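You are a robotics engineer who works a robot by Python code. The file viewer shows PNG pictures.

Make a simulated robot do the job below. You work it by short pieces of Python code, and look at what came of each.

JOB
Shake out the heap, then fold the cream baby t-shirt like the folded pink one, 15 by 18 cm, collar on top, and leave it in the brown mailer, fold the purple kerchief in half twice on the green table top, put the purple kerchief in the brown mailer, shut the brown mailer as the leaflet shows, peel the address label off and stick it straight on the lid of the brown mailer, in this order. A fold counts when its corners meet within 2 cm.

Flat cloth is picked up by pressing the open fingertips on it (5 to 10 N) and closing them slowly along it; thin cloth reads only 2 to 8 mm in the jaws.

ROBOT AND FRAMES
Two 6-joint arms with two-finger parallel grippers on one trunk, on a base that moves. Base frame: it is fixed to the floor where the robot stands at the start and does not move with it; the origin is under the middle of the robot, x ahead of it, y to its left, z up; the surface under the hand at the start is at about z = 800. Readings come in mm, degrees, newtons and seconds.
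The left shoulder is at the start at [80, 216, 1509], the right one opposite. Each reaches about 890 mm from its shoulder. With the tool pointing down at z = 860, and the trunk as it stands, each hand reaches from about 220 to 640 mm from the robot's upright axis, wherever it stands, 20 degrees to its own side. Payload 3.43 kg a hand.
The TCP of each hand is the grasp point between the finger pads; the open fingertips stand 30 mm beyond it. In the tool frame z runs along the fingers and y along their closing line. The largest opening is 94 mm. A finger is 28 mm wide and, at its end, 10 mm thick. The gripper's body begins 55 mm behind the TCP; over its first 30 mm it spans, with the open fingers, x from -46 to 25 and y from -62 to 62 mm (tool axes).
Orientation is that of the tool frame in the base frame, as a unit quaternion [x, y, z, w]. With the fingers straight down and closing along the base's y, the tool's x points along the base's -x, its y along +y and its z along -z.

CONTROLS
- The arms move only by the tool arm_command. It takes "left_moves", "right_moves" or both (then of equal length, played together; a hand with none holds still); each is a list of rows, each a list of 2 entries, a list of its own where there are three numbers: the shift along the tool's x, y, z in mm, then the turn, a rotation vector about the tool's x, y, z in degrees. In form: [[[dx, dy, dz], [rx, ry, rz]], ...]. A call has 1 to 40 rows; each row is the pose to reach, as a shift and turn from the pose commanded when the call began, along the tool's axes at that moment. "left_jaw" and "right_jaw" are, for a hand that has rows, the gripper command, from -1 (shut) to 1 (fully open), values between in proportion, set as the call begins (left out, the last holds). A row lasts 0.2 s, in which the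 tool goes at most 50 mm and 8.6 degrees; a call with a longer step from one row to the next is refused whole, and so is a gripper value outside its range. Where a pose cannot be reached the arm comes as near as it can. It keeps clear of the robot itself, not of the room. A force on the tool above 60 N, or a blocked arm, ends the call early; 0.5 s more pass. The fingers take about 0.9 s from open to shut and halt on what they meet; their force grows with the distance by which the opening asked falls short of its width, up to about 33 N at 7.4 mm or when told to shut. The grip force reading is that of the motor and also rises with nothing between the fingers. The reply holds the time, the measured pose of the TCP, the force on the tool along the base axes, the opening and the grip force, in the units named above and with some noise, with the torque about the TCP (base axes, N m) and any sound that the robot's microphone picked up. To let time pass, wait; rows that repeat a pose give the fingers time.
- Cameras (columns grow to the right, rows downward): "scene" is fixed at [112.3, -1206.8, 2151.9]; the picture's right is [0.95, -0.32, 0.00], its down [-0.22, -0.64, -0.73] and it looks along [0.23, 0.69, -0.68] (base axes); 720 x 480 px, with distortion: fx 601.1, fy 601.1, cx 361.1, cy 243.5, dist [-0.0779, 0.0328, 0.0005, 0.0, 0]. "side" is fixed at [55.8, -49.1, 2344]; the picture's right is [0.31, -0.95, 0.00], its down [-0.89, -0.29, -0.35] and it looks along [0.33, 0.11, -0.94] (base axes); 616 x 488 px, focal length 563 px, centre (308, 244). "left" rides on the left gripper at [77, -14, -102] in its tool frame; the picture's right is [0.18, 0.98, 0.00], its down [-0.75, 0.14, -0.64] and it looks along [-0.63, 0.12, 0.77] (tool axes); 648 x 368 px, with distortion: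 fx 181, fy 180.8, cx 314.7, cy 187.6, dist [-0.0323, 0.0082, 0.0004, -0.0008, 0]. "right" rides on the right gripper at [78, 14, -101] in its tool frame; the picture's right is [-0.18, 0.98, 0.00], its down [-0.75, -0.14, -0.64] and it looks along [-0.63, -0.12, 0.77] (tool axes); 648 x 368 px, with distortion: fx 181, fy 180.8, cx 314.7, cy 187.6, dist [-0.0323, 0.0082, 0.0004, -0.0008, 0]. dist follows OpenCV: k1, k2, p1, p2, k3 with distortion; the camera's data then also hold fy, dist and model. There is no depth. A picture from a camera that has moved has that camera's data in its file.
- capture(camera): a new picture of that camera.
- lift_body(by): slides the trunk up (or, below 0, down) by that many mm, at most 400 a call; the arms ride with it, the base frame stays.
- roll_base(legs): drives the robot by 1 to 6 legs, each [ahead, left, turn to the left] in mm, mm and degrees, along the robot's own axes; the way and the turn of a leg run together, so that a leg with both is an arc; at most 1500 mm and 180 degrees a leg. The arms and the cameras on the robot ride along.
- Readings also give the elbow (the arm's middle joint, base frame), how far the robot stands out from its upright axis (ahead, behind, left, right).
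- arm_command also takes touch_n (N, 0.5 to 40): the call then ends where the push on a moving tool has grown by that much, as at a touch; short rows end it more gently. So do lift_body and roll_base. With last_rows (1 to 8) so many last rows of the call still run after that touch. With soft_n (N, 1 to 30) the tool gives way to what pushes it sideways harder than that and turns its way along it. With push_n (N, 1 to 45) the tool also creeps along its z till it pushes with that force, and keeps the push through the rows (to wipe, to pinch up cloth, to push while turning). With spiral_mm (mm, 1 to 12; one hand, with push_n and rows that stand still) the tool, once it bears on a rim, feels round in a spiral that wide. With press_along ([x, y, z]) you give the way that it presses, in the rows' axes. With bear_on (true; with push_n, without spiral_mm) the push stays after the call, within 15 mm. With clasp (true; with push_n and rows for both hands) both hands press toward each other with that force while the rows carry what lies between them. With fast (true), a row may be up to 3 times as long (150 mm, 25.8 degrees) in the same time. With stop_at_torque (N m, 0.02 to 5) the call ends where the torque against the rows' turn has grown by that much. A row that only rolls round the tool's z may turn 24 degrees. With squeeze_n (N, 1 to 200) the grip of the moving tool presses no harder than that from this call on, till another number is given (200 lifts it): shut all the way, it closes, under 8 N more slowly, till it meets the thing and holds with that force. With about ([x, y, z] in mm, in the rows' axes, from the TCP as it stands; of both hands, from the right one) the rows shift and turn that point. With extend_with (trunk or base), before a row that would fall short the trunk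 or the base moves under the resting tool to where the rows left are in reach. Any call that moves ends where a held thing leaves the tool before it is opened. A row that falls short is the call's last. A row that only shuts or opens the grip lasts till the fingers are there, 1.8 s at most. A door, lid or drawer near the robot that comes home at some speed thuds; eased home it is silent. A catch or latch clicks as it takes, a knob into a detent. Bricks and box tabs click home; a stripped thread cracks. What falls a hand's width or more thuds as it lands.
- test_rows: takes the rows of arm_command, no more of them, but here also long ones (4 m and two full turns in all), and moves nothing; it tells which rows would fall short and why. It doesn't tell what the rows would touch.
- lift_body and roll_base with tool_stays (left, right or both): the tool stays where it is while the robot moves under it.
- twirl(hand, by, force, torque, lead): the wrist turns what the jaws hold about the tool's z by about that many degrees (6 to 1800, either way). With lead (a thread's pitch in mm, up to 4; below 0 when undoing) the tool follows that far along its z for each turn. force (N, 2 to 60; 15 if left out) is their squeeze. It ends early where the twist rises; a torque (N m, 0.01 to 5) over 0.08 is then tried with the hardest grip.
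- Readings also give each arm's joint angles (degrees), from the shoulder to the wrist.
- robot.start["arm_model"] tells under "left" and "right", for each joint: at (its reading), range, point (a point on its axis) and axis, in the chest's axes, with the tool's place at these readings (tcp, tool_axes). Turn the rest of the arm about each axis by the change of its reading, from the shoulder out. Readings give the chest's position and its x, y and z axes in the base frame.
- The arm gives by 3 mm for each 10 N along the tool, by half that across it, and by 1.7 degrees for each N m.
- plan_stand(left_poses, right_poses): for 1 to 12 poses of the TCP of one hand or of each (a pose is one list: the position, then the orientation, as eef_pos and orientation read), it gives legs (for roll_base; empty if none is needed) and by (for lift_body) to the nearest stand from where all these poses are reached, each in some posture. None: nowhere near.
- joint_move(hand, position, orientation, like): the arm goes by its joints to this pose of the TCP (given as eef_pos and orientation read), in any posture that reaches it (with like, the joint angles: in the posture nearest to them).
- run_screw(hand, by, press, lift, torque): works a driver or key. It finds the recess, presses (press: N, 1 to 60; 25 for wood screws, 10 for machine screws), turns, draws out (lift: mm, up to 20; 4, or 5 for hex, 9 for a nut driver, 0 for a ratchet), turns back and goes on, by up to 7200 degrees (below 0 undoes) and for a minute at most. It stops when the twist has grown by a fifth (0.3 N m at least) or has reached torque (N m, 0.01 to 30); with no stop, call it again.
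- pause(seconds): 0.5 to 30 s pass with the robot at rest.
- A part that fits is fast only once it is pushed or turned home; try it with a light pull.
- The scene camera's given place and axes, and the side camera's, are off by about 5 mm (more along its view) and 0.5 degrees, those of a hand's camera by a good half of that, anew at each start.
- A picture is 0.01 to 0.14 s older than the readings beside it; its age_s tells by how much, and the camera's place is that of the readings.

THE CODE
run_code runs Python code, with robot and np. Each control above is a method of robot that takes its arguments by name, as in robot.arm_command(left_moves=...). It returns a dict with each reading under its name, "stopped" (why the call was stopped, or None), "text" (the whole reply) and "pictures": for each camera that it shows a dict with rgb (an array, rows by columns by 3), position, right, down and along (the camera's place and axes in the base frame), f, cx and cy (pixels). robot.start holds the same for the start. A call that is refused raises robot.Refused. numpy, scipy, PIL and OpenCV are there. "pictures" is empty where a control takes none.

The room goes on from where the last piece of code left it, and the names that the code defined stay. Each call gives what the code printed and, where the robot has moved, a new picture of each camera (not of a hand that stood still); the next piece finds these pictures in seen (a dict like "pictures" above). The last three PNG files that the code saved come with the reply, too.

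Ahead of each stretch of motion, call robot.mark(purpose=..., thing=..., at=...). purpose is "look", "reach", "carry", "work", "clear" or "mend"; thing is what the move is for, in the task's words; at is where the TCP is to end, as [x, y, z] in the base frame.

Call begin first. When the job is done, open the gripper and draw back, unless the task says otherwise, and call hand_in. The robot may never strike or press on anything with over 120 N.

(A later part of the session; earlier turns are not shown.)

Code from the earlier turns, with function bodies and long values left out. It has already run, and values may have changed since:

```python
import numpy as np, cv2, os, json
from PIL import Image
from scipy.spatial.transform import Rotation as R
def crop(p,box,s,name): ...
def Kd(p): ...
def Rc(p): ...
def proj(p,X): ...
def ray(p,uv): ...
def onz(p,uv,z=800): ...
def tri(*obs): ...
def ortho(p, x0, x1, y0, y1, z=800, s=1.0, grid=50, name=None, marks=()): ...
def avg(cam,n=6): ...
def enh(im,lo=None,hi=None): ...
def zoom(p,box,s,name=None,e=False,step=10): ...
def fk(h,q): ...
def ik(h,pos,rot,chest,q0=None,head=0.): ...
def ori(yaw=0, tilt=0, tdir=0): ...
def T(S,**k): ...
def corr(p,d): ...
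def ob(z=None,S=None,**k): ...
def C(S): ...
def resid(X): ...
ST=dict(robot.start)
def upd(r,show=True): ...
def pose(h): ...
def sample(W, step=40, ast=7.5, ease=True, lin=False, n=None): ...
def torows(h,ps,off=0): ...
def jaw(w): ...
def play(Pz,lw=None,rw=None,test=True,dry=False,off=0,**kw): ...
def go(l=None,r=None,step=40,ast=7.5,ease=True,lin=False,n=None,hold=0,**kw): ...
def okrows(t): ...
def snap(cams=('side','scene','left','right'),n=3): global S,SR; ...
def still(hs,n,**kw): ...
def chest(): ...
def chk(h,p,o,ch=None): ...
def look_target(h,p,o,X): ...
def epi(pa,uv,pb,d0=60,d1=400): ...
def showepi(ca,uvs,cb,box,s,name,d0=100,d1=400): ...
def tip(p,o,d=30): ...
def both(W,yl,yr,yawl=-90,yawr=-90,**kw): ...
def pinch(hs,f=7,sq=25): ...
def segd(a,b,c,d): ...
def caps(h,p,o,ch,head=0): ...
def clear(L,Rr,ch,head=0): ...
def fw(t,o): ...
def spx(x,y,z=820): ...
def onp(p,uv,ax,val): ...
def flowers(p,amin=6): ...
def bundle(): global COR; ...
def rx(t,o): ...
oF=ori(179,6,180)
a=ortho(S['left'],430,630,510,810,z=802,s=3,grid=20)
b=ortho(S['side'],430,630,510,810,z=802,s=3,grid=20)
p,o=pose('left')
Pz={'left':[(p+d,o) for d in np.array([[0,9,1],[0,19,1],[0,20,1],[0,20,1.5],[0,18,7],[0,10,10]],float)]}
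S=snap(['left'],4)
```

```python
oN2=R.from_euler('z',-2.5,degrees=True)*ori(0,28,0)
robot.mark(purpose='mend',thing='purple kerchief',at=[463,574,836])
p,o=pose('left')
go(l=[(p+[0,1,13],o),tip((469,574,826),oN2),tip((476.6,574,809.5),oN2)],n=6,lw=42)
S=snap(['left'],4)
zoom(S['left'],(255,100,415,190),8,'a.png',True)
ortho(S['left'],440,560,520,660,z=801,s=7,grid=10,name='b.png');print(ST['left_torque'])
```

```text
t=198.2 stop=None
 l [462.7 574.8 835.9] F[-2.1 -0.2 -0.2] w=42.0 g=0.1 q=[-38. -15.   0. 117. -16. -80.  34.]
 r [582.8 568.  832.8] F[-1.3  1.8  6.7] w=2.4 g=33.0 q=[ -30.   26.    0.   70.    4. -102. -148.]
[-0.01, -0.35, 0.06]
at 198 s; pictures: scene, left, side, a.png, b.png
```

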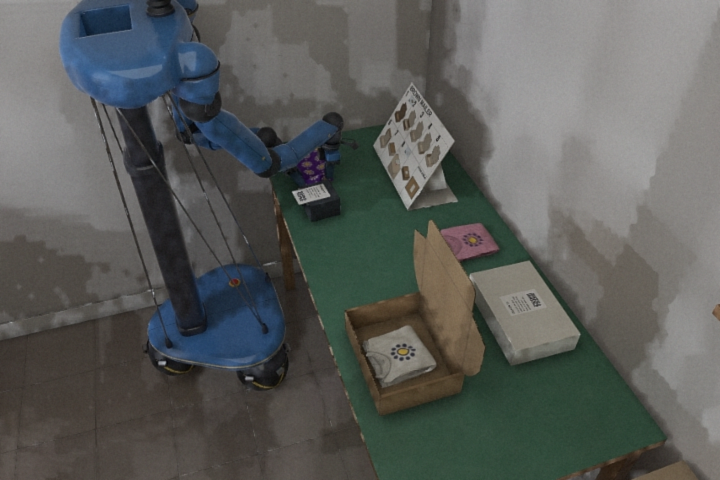

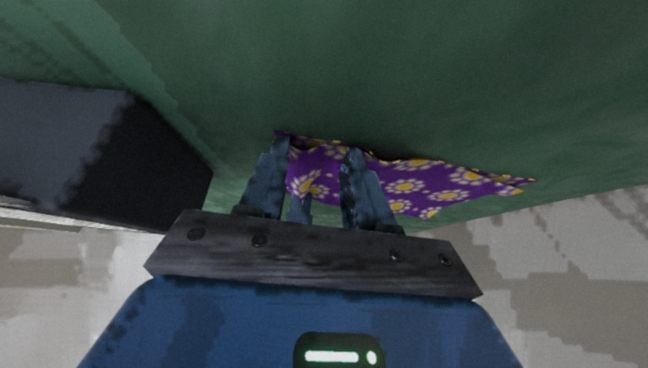

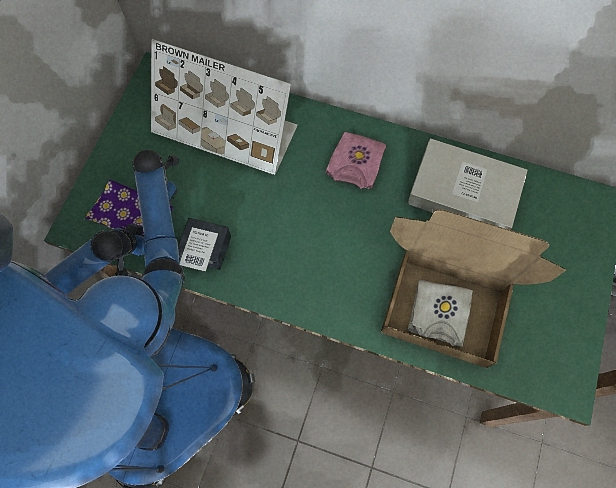

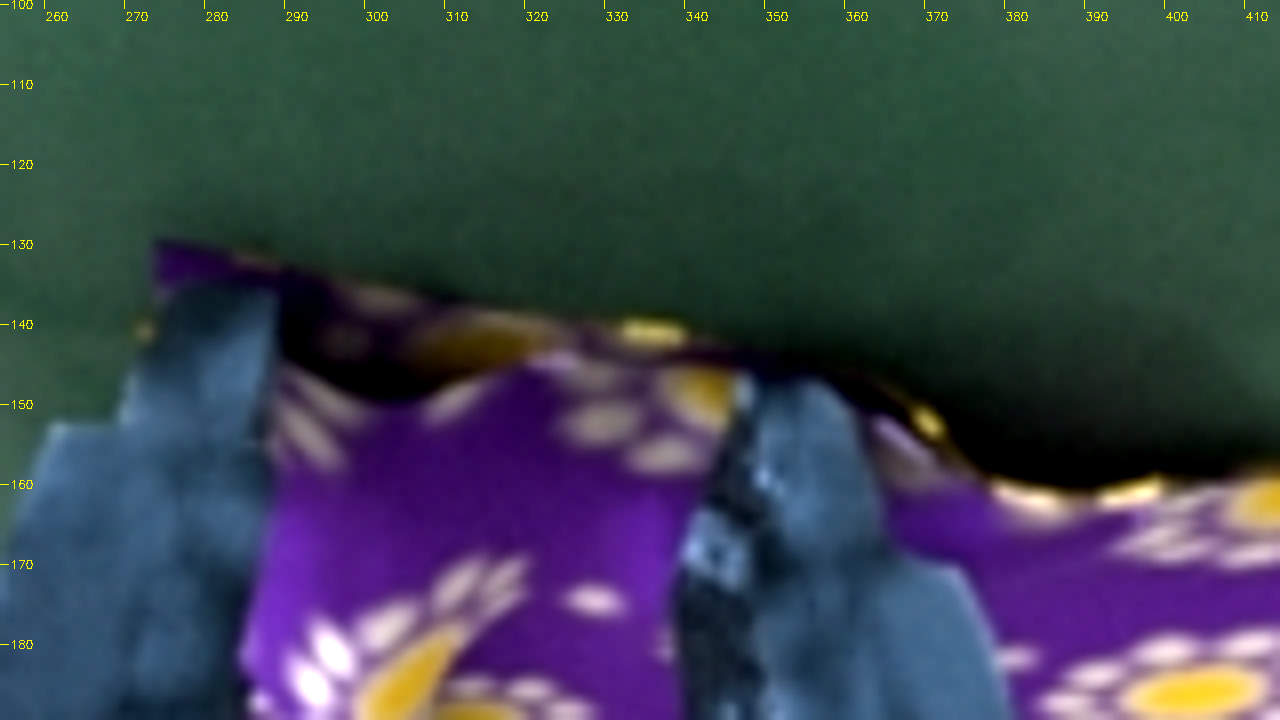

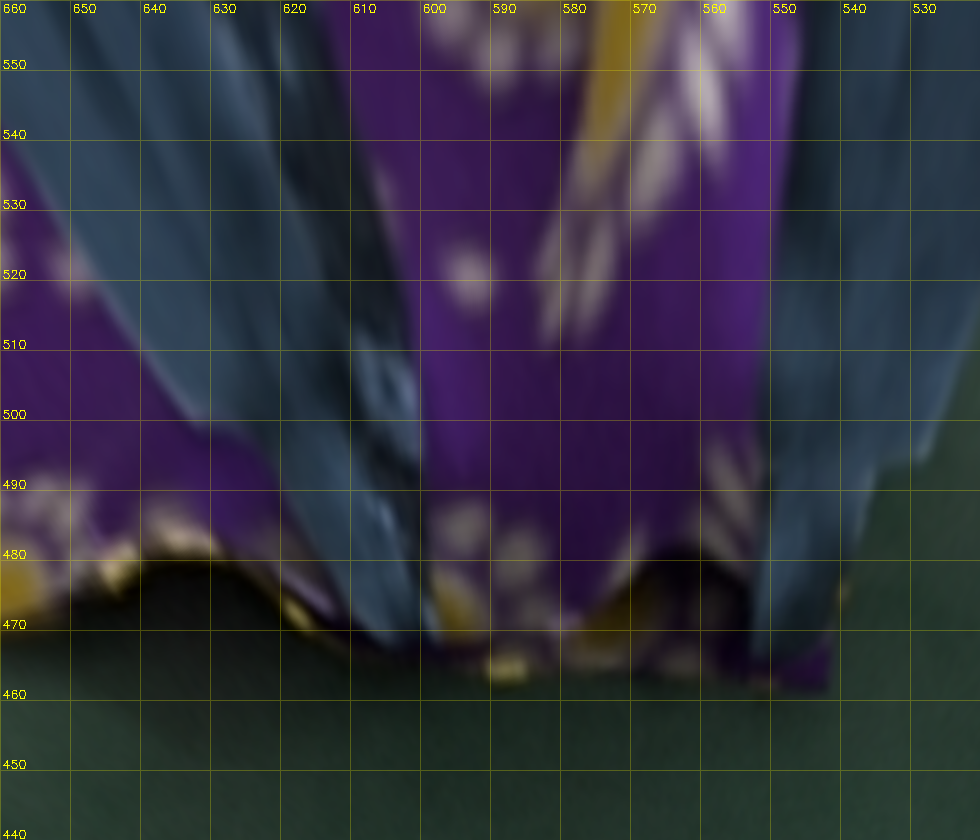

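```python
robot.mark(purpose='mend',thing='purple kerchief',at=[464,574,833])
pinch(['left'],f=8)
S=snap(['left','side'],4)
zoom(S['left'],(255,100,415,190),8,'a.png',True)
a=ortho(S['left'],430,630,510,810,z=802,s=3,grid=20)
b=ortho(S['side'],430,630,510,810,z=802,s=3,grid=20)
Image.fromarray(np.vstack([a,b])).save('b.png');print(ST['left_torque'])
```

```text
t=199.2 stop=None
 l [464.2 574.5 834.3] F[-2.7 -2.2  4.8] w=42.0 g=0.1 q=[-37. -15.   0. 117. -16. -79.  34.]
 r [582.7 568.  832.9] F[-0.6  1.8  6.3] w=2.4 g=33.3 q=[ -30.   26.    0.   70.    4. -102. -148.]
t=201.0 stop=None
 l [465.9 573.6 834.1] F[-3.1 -2.2  7.9] w=9.4 g=24.3 q=[-37. -14.   0. 116. -16. -79.  34.]
 r [582.6 568.  832.9] F[-0.1  1.9  5.7] w=2.4 g=32.9 q=[ -30.   26.    0.   70.    3. -102. -148.]
[0.07, -0.15, -0.01]
at 201 s; pictures: scene, left, side, a.png, b.png
```

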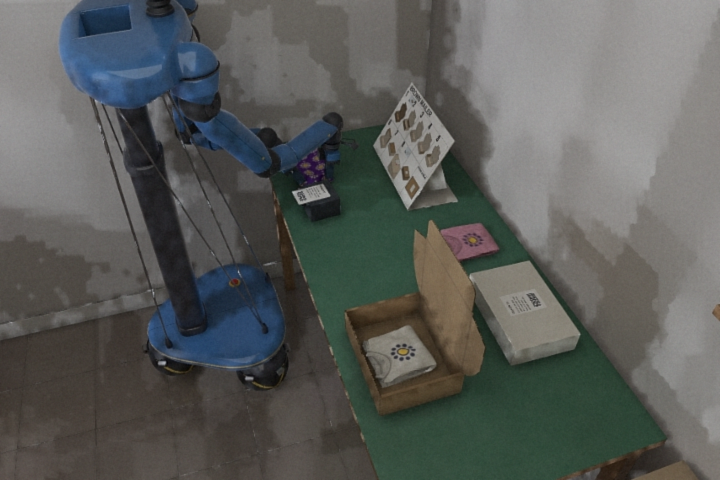

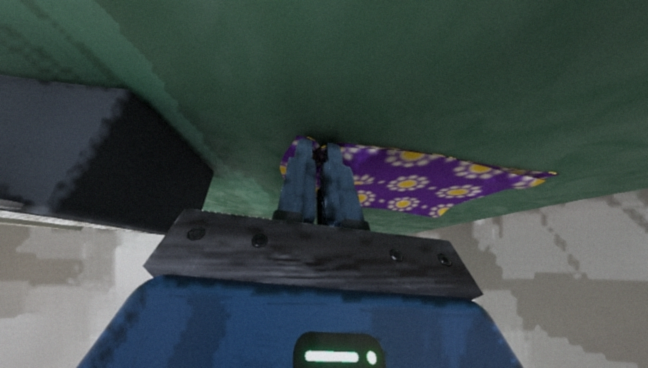

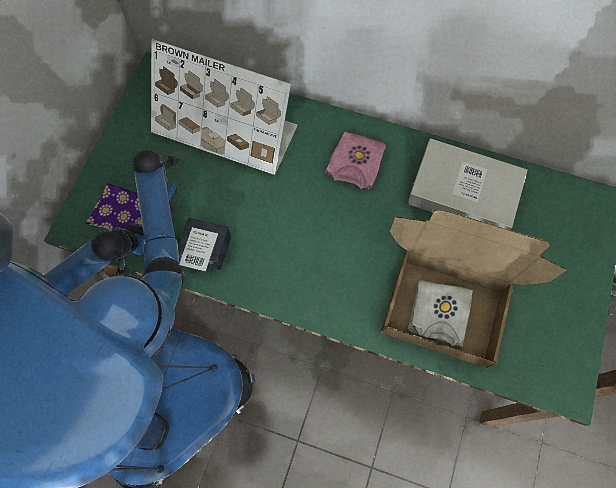

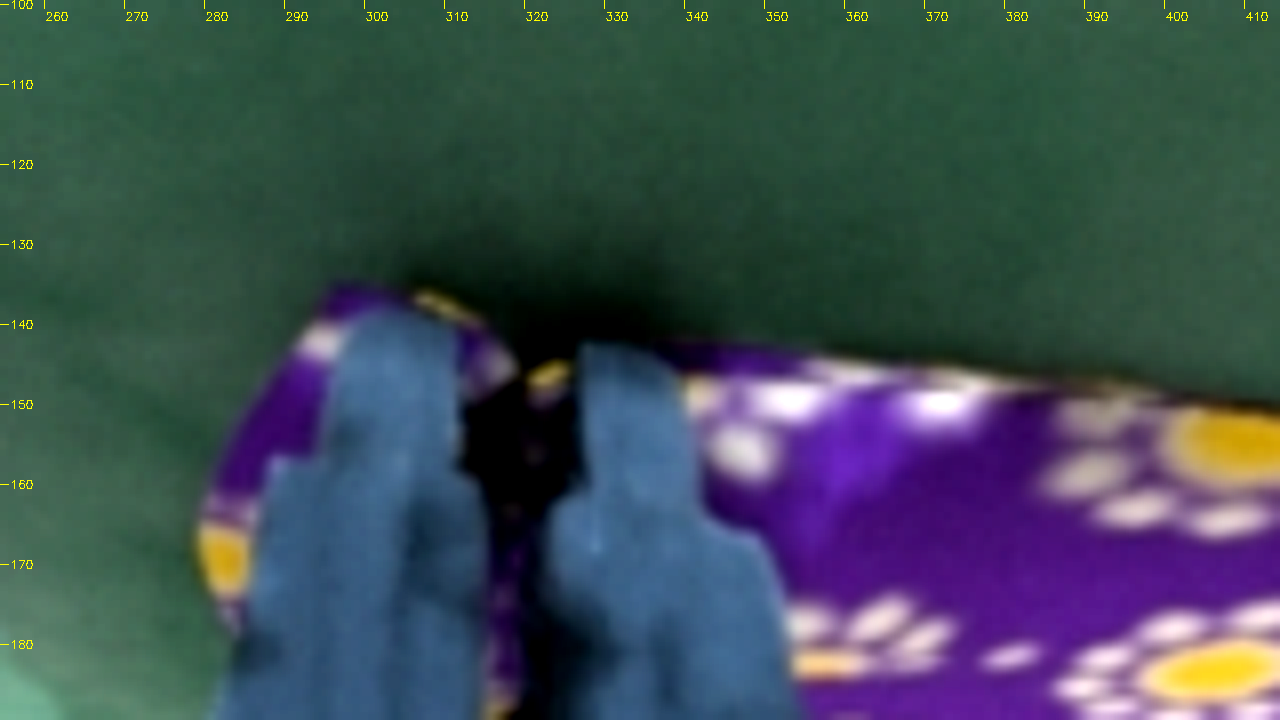

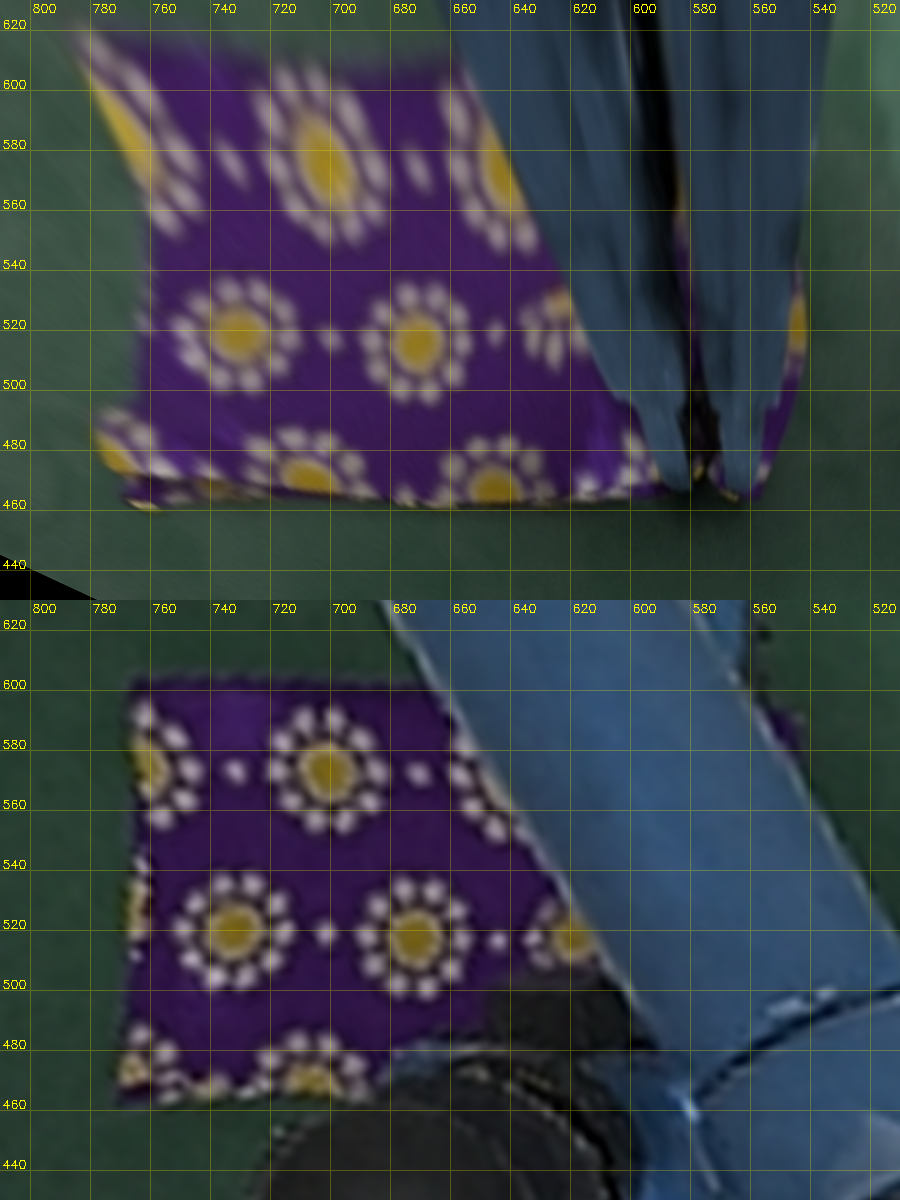

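```python
for tf in (6,0,-5):
    print(tf,[clear(tip((480,797,814),oN2),tip((580,797,809),rx(ro,ori(179,tf,180))),chest()) for ro in (0,10,15,20)])
pl,ol=pose('left'); pr,orr=pose('right')
tl=pl+ol.apply([0,0,30]); tr=pr+orr.apply([0,0,30]); print(tl,tr)
oN3=ori(0,22,0)
Wl=[tip((480,580,834),ol),tip((479.5,608,858),ol),tip((479,645,868),oN3),tip((479,684,855),oN3),tip((479,706,830),oN3)]
Wr=[tip((580,577,830),orr),tip((581,607,855),orr),tip((582,646,866),rx(3,oF)),tip((583,687,853),rx(6,oF)),tip((584,710,827),rx(8,oF))]
robot.mark(purpose='work',thing='purple kerchief',at=[528,708,857])
go(l=Wl,r=Wr,step=20)
S=snap(['left','right','side'],3)
a=ortho(S['left'],430,630,590,810,z=802,s=3,grid=20)
b=ortho(S['side'],430,630,590,810,z=802,s=3,grid=20)
c=ortho(S['right'],430,630,590,810,z=802,s=3,grid=20)
Image.fromarray(np.hstack([a,b,c])).save('b.png')
Image.fromarray(np.vstack([zoom(S['left'],(190,70,450,220),4.5,step=0),zoom(S['right'],(190,70,450,220),4.5,step=0)])).save('a.png')
```

```text
6 ['clr 66 (3, 3) err 0/33 j4 123/12', 'clr 67 (3, 3) err 0/15 j4 123/12', 'clr 68 (3, 3) err 0/7 j4 123/12', 'clr 68 (3, 3) err 0/0 j4 123/12']
0 ['clr 54 (3, 3) err 0/22 j4 123/12', 'clr 55 (3, 3) err 0/3 j4 123/12', 'clr 56 (3, 3) err 0/0 j4 123/29', 'clr 56 (3, 3) err 0/0 j4 123/38']
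-5 ['clr 44 (3, 3) err 0/14 j4 123/12', 'clr 45 (3, 3) err 0/0 j4 123/30', 'clr 46 (3, 3) err 0/0 j4 123/40', 'clr 46 (3, 3) err 0/0 j4 123/46']
[480.07832749 572.91476592 807.67074568] [579.54656107 568.20416219 803.05649437]
t=203.7 stop=None
 l [467.4 707.  853.5] F[-1.2 -0.8  1.5] w=9.4 g=24.3 q=[ -8. -19.   0. 125.  -3. -85.   7.]
 r [587.1 705.1 852.4] F[-1.1 -0.4 -0.8] w=2.4 g=33.1 q=[ -39.   41.    0.   49.   10.  -90. -140.]
at 204 s; pictures: scene, right, left, side, b.png, a.png
```

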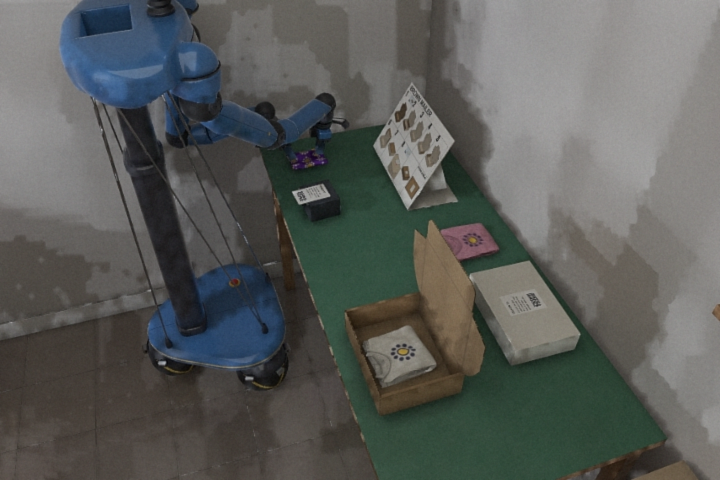

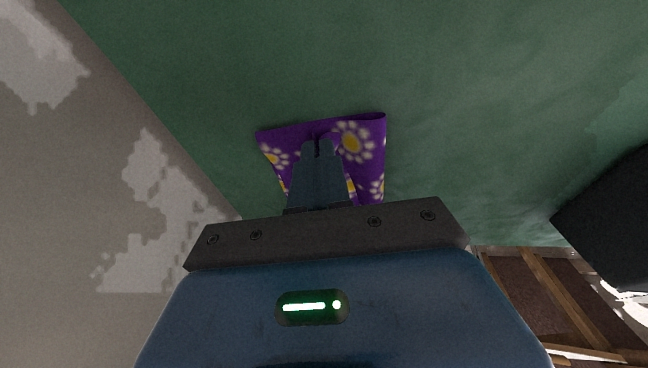

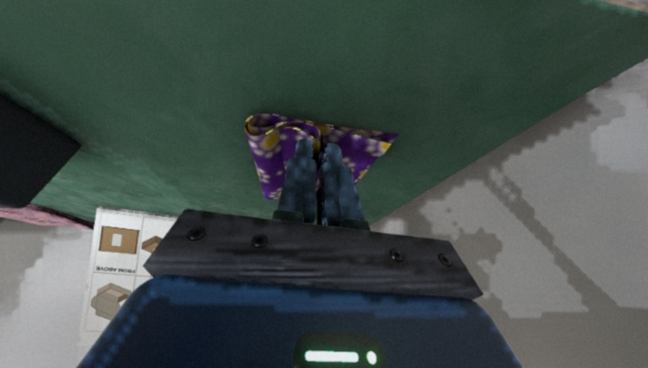

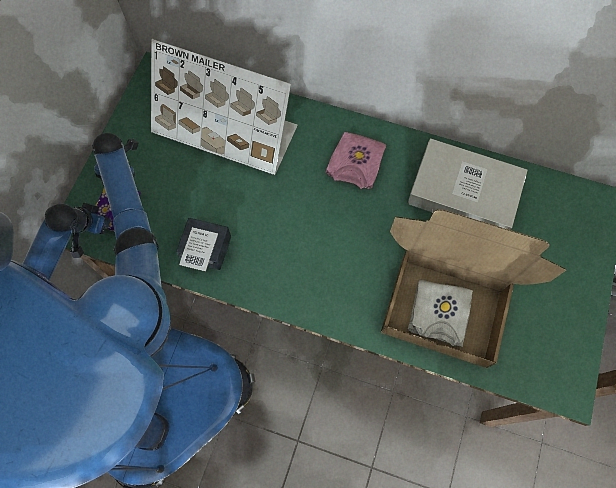

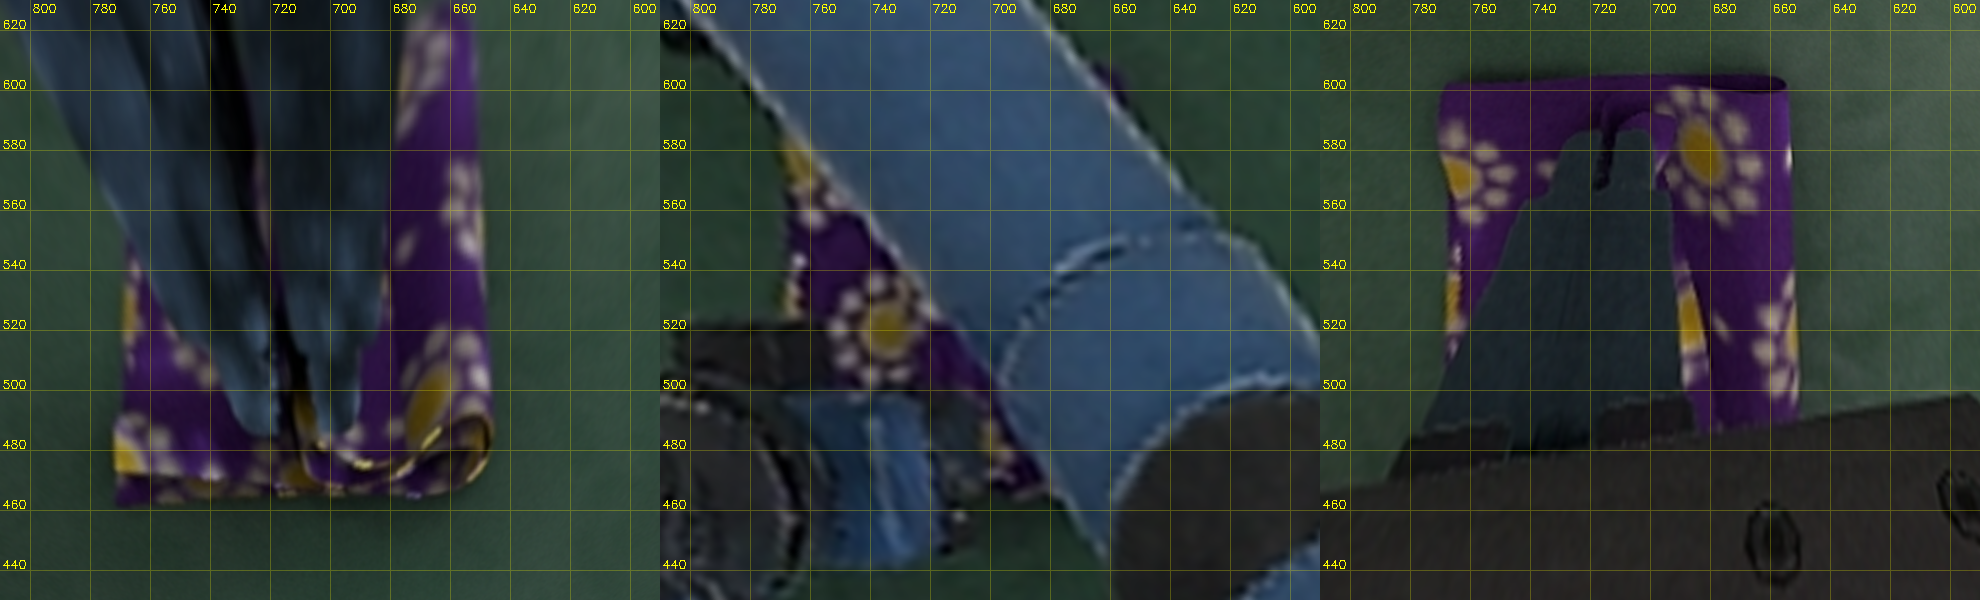

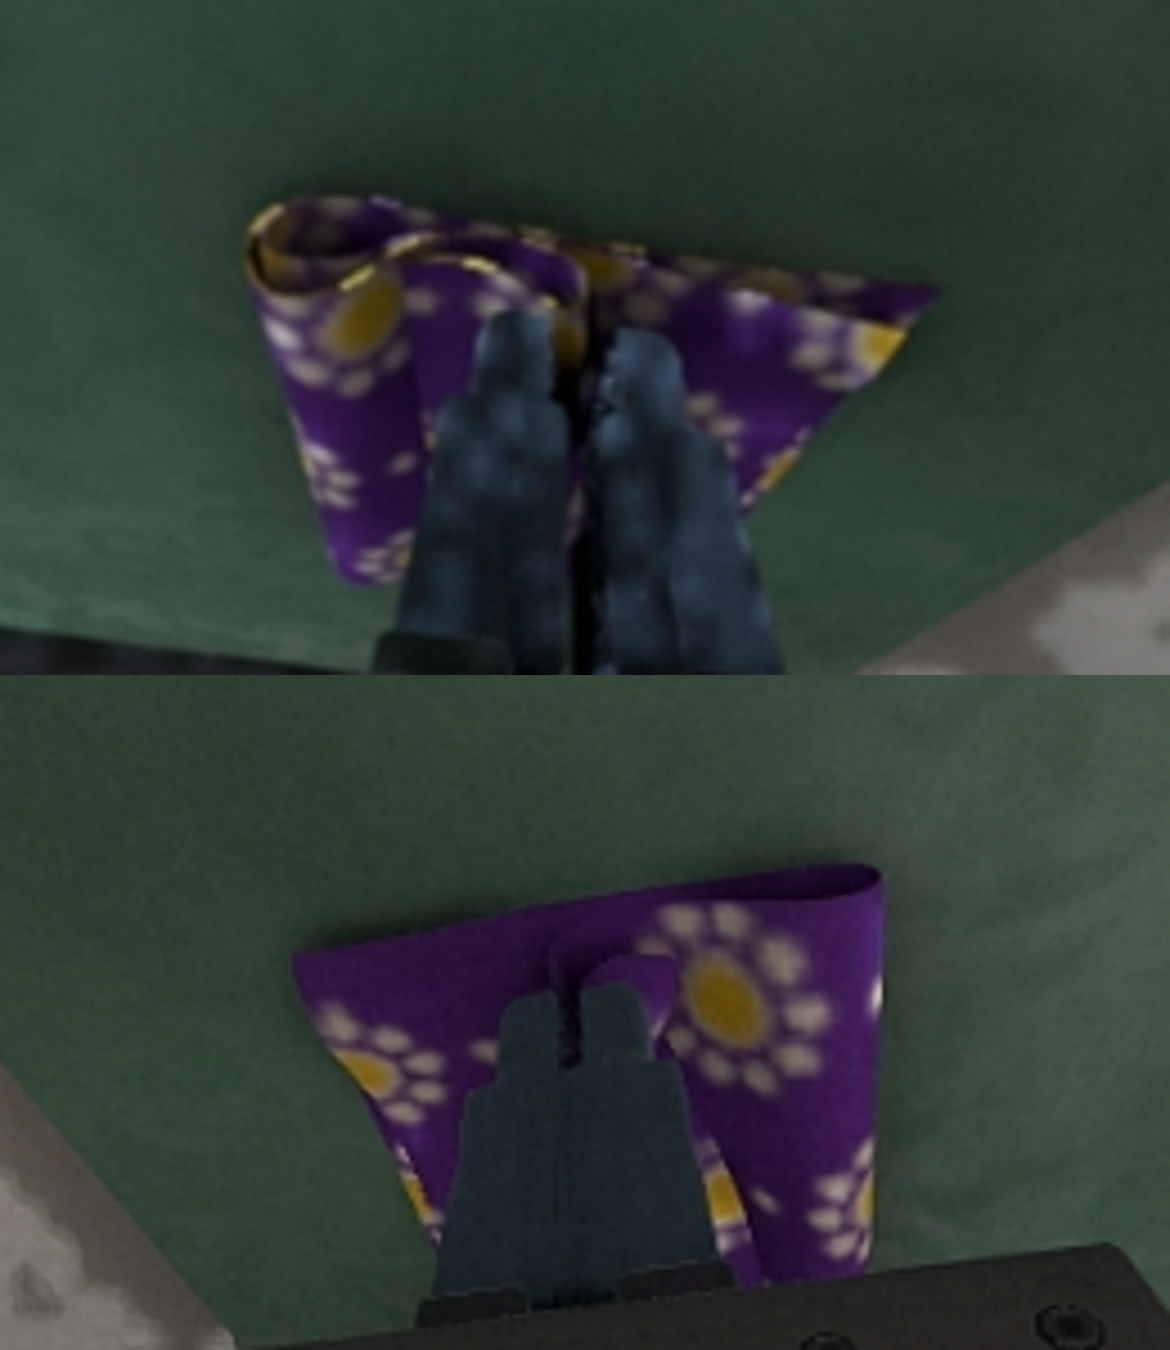

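```python
oN4=ori(0,14,0); oF4=rx(9,ori(179,0,180))
print(clear(tip((478,716,815),oN4),tip((585,706,813),oF4),chest()))
robot.mark(purpose='work',thing='purple kerchief',at=[528,711,844])
go(l=[tip((478,716,815.5),oN4)],r=[tip((585,706,814),oF4)],n=4)
robot.mark(purpose='work',thing='purple kerchief',at=[528,755,843])
ds=[1,5,12,21,30,38,44]
Pz={'left':[tip((478,716+d,814),oN4) for d in ds],'right':[tip((585,706+d,814.5),rx(9+d*.05,ori(179,0,180))) for d in ds]}
play(Pz,lw=30,rw=26)
S=snap(['left','right','side'],3)
a=ortho(S['left'],430,630,590,810,z=804,s=3,grid=20)
c=ortho(S['right'],430,630,590,810,z=804,s=3,grid=20)
Image.fromarray(np.hstack([a,c])).save('b.png')
Image.fromarray(np.vstack([zoom(S['left'],(190,70,450,220),4.5,step=0),zoom(S['right'],(190,70,450,220),4.5,step=0)])).save('a.png')
```

```text
clr 35 (3, 3) err 0/0 j4 121/57
t=204.9 stop=None
 l [471.  715.7 845.9] F[-1.1 -0.6  0.2] w=9.4 g=24.0 q=[ -5. -14.   0. 122.  -1. -93.   4.]
 r [584.8 701.2 843.6] F[-1.   0.1  0.1] w=2.4 g=32.7 q=[ -40.   35.    0.   58.    7.  -87. -139.]
t=206.6 stop=None
 l [471.  759.9 842.1] F[ 0.  -1.8  1.4] w=30.4 g=0.0 q=[  5. -14.   0. 121.   2. -93.  -5.]
 r [585.6 745.1 843.9] F[-1.7  0.9 -0.7] w=26.2 g=0.0 q=[ -43.   41.    0.   46.    8.  -80. -136.]
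at 207 s; pictures: scene, right, left, side, b.png, a.png
```

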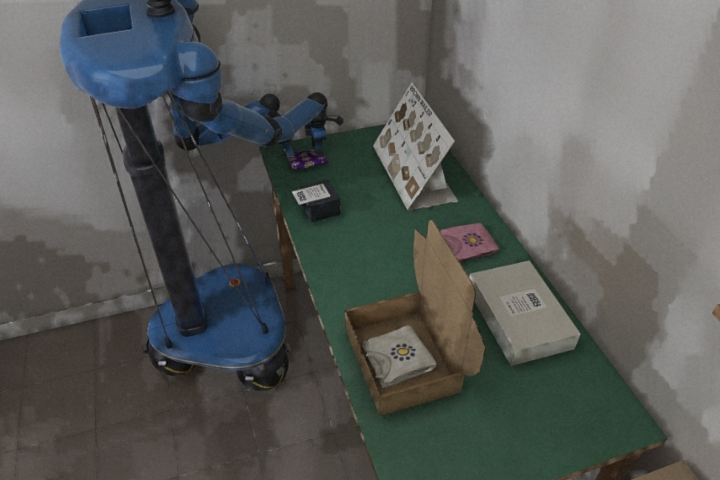

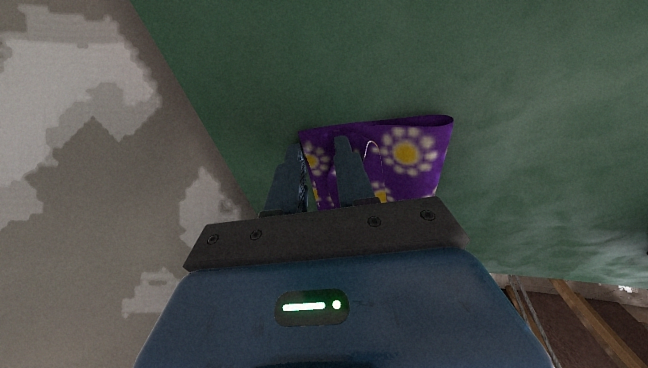

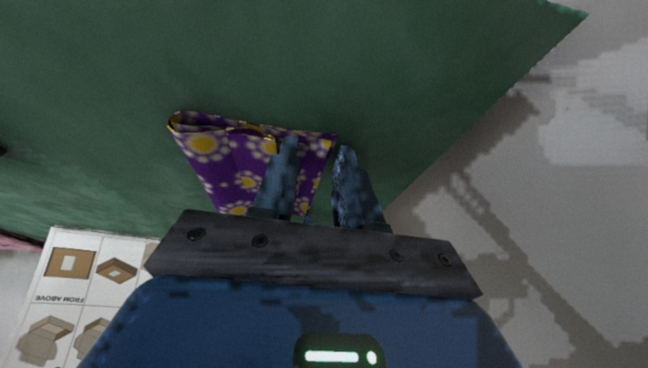

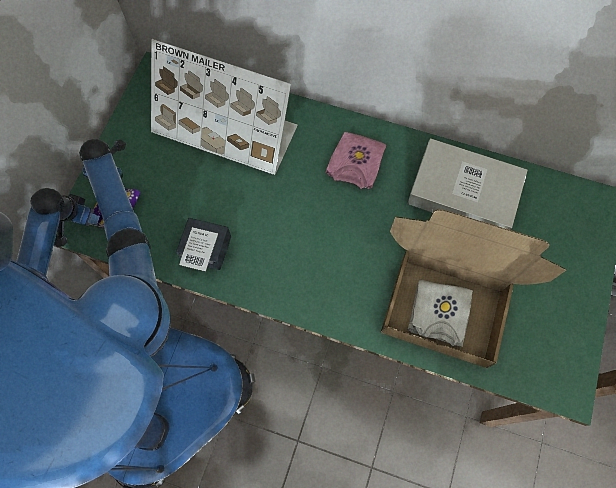

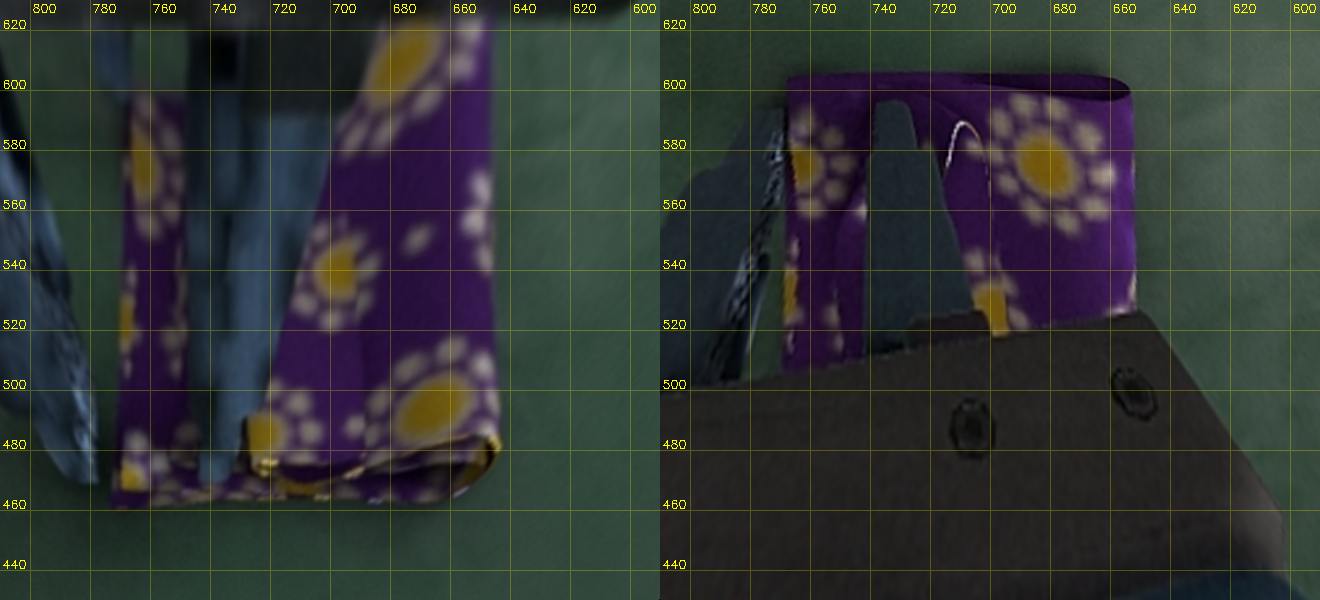

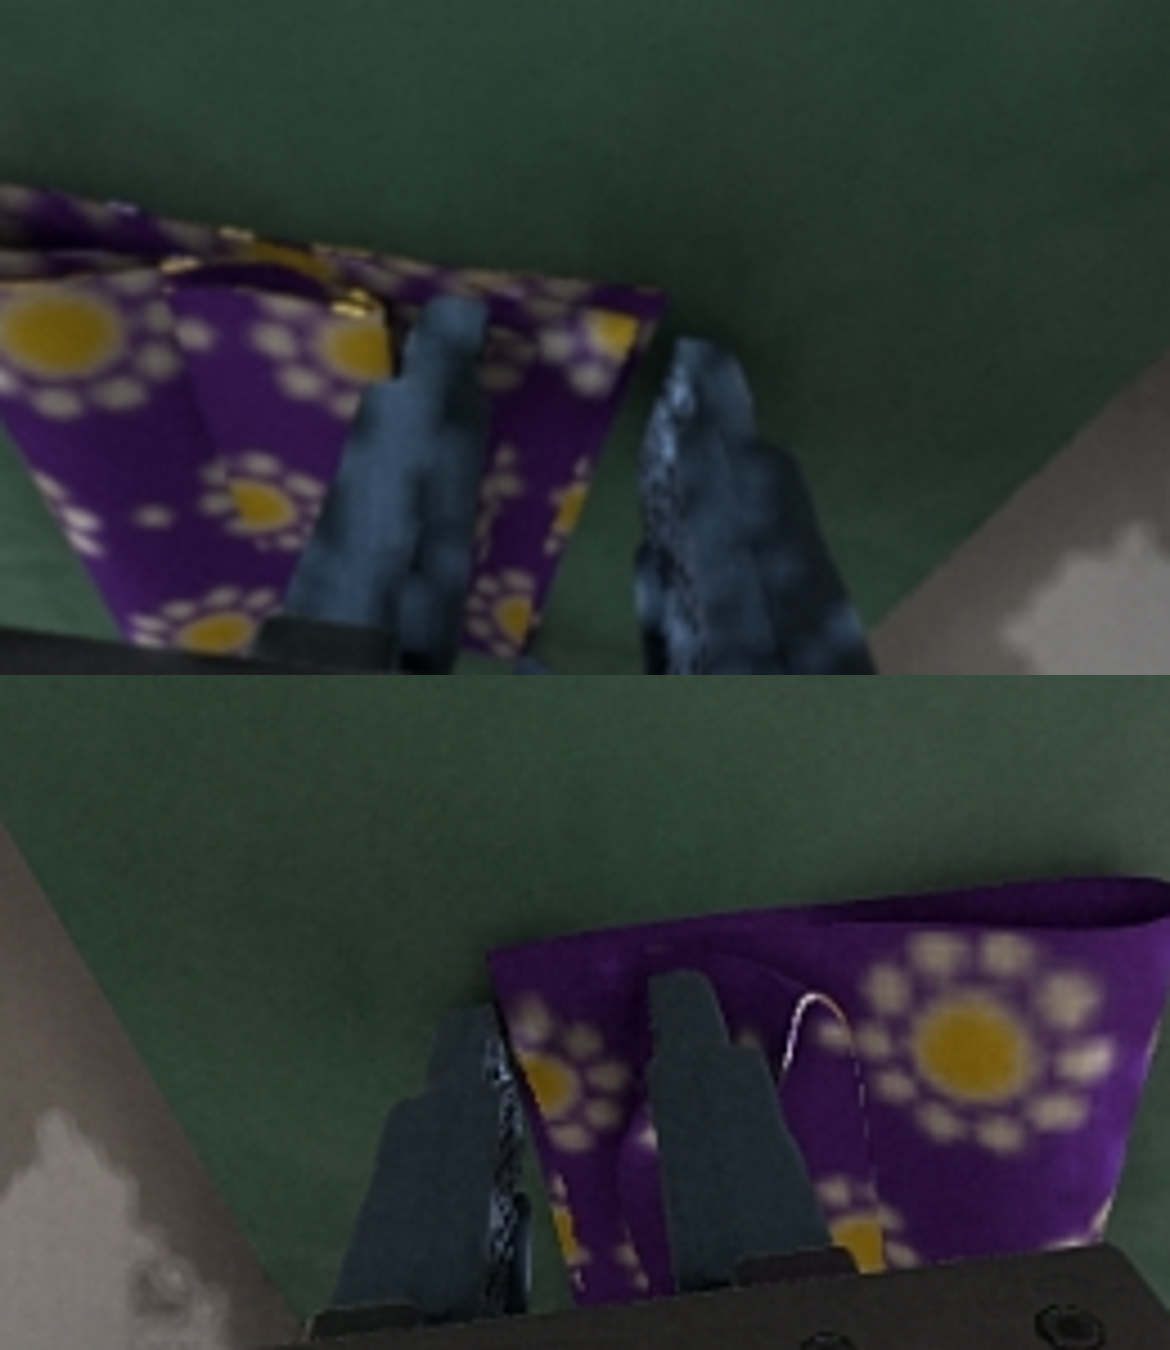

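```python
S=snap(['left','right','scene'],8)
zoom(S['left'],(155,100,345,225),7,'a.png',True)
zoom(S['right'],(285,105,465,215),7.5,'b.png',True)
zoom(S['scene'],(280,135,340,180),18,'c.png',True);print(S['left']['position'],S['right']['position'])
```

```text
[378.33259283 747.18268304 915.750639  ] [660.99530146 713.86971335 942.72141555]
at 207 s; pictures: a.png, b.png, c.png
```

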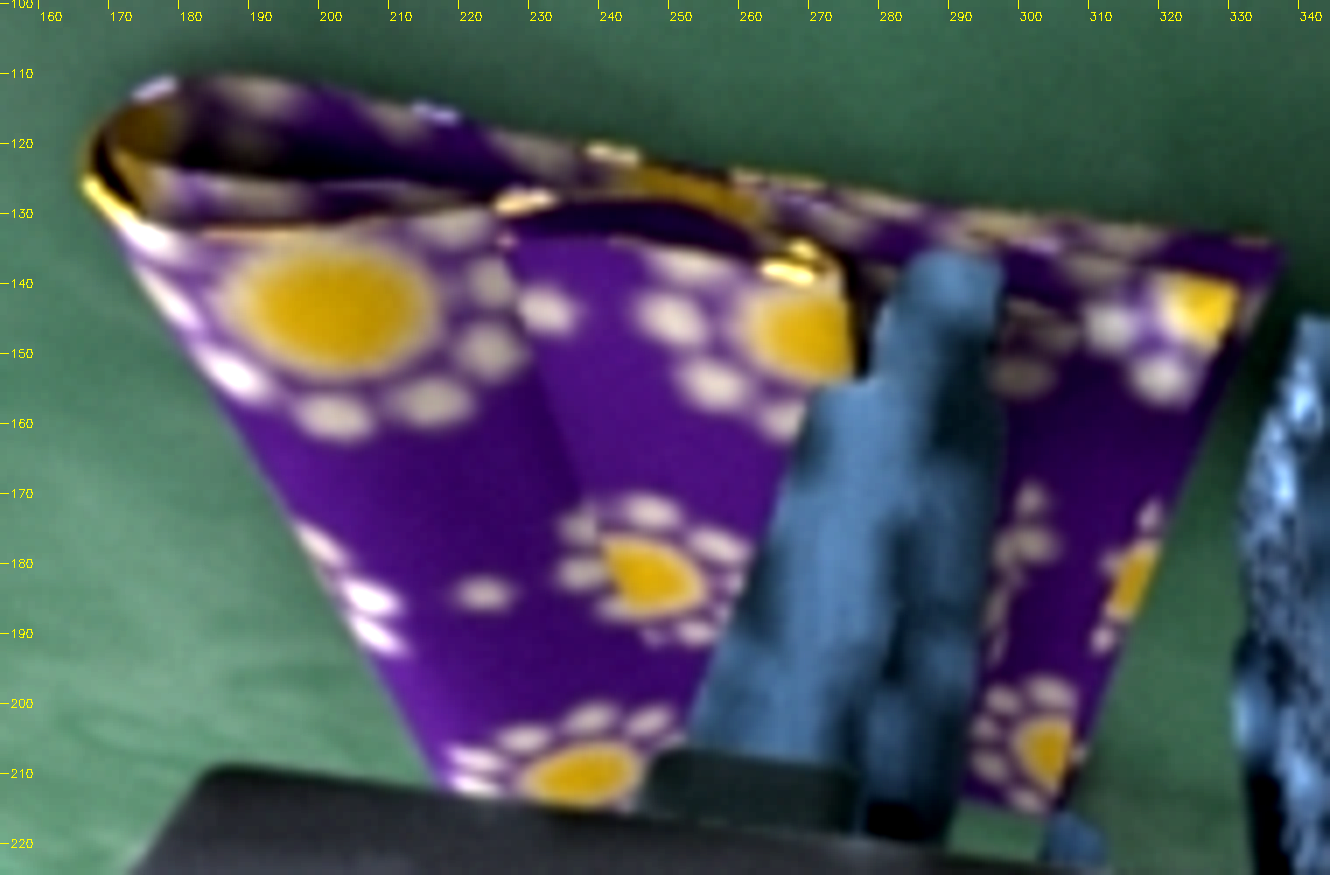

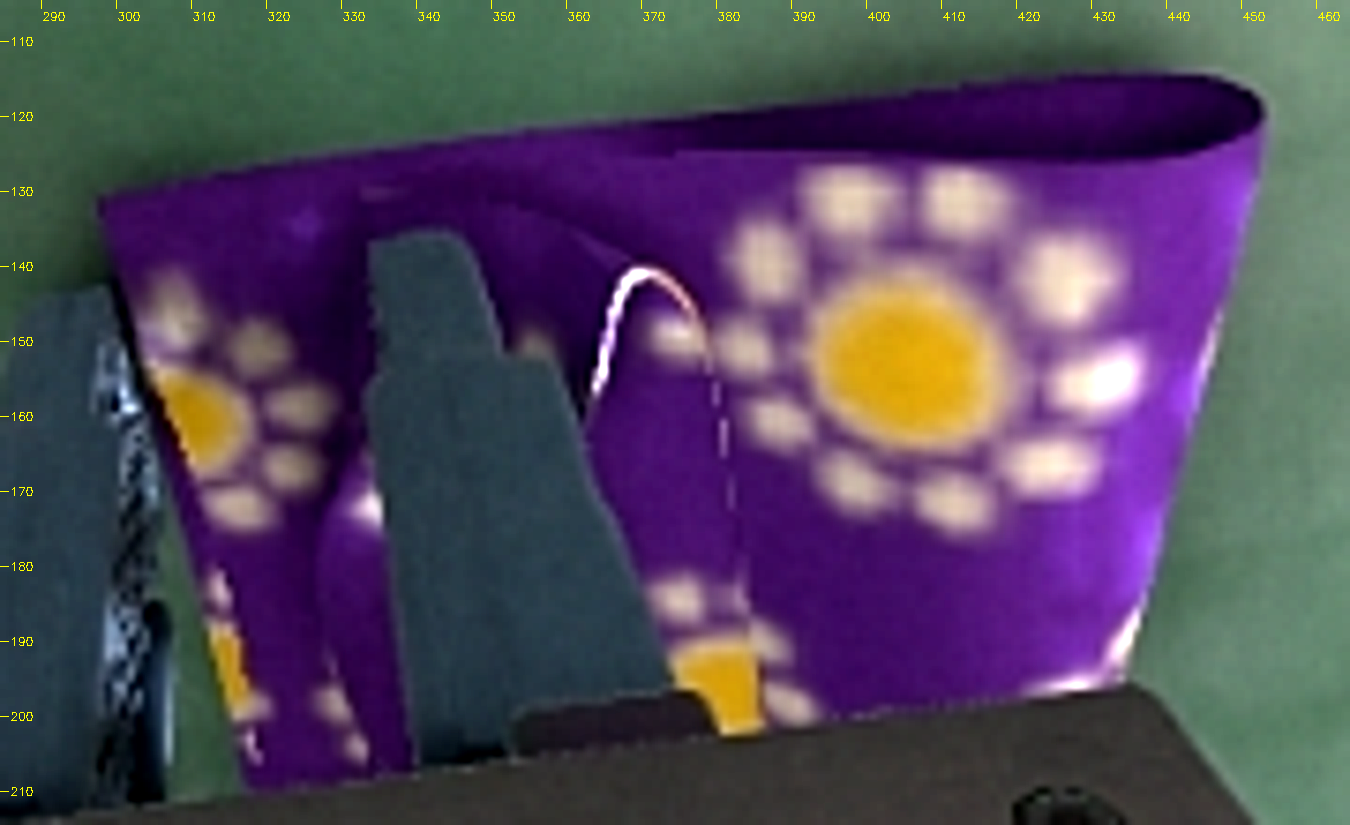

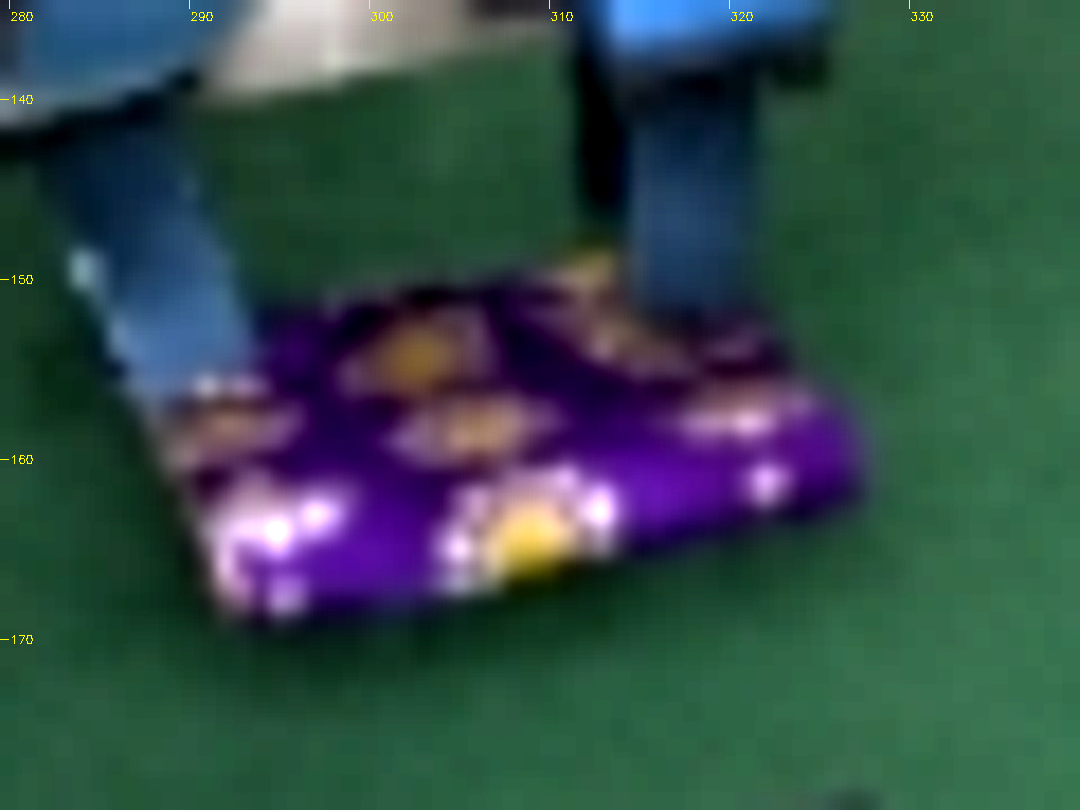

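```python
oN5=ori(0,6,0); oF5=rx(12,ori(179,-2,180))
robot.mark(purpose='mend',thing='purple kerchief',at=[530,790,865])
Wl=[tip((477,761,809.5),ori(0,10,0)),tip((478,775,808),oN5),tip((478,796,808),oN5),tip((478,800,820),oN5),tip((478,785,845),oN5)]
Wr=[tip((586,751,811),oF5),tip((586,765,810),oF5),tip((586,790,810),oF5),tip((586,794,822),oF5),tip((586,775,847),oF5)]
go(l=Wl,r=Wr,step=14)
S=snap(['left','right'],6)
zoom(S['left'],(175,80,345,205),7.5,'a.png',True)
zoom(S['right'],(285,85,455,205),7.5,'b.png',True);print(S['left']['position'],S['right']['position'])
a=ortho(S['left'],430,630,610,810,z=806,s=3,grid=20)
c=ortho(S['right'],430,630,610,810,z=806,s=3,grid=20)
Image.fromarray(np.hstack([a,c])).save('c.png')
```

```text
t=208.6 stop=None
 l [475.2 784.8 874.8] F[-1.7 -1.5 -1. ] w=30.4 g=0.0 q=[   9.   -7.    0.  121.    1. -109.   -9.]
 r [584.5 768.3 875.7] F[-1.  -0.4 -0.7] w=26.2 g=0.1 q=[ -45.   42.    0.   50.    7.  -82. -134.]
[393.84317152 771.55185422 960.77288329] [655.82417519 734.84409992 977.58163115]
at 209 s; pictures: scene, right, left, side, a.png, b.png, c.png
```

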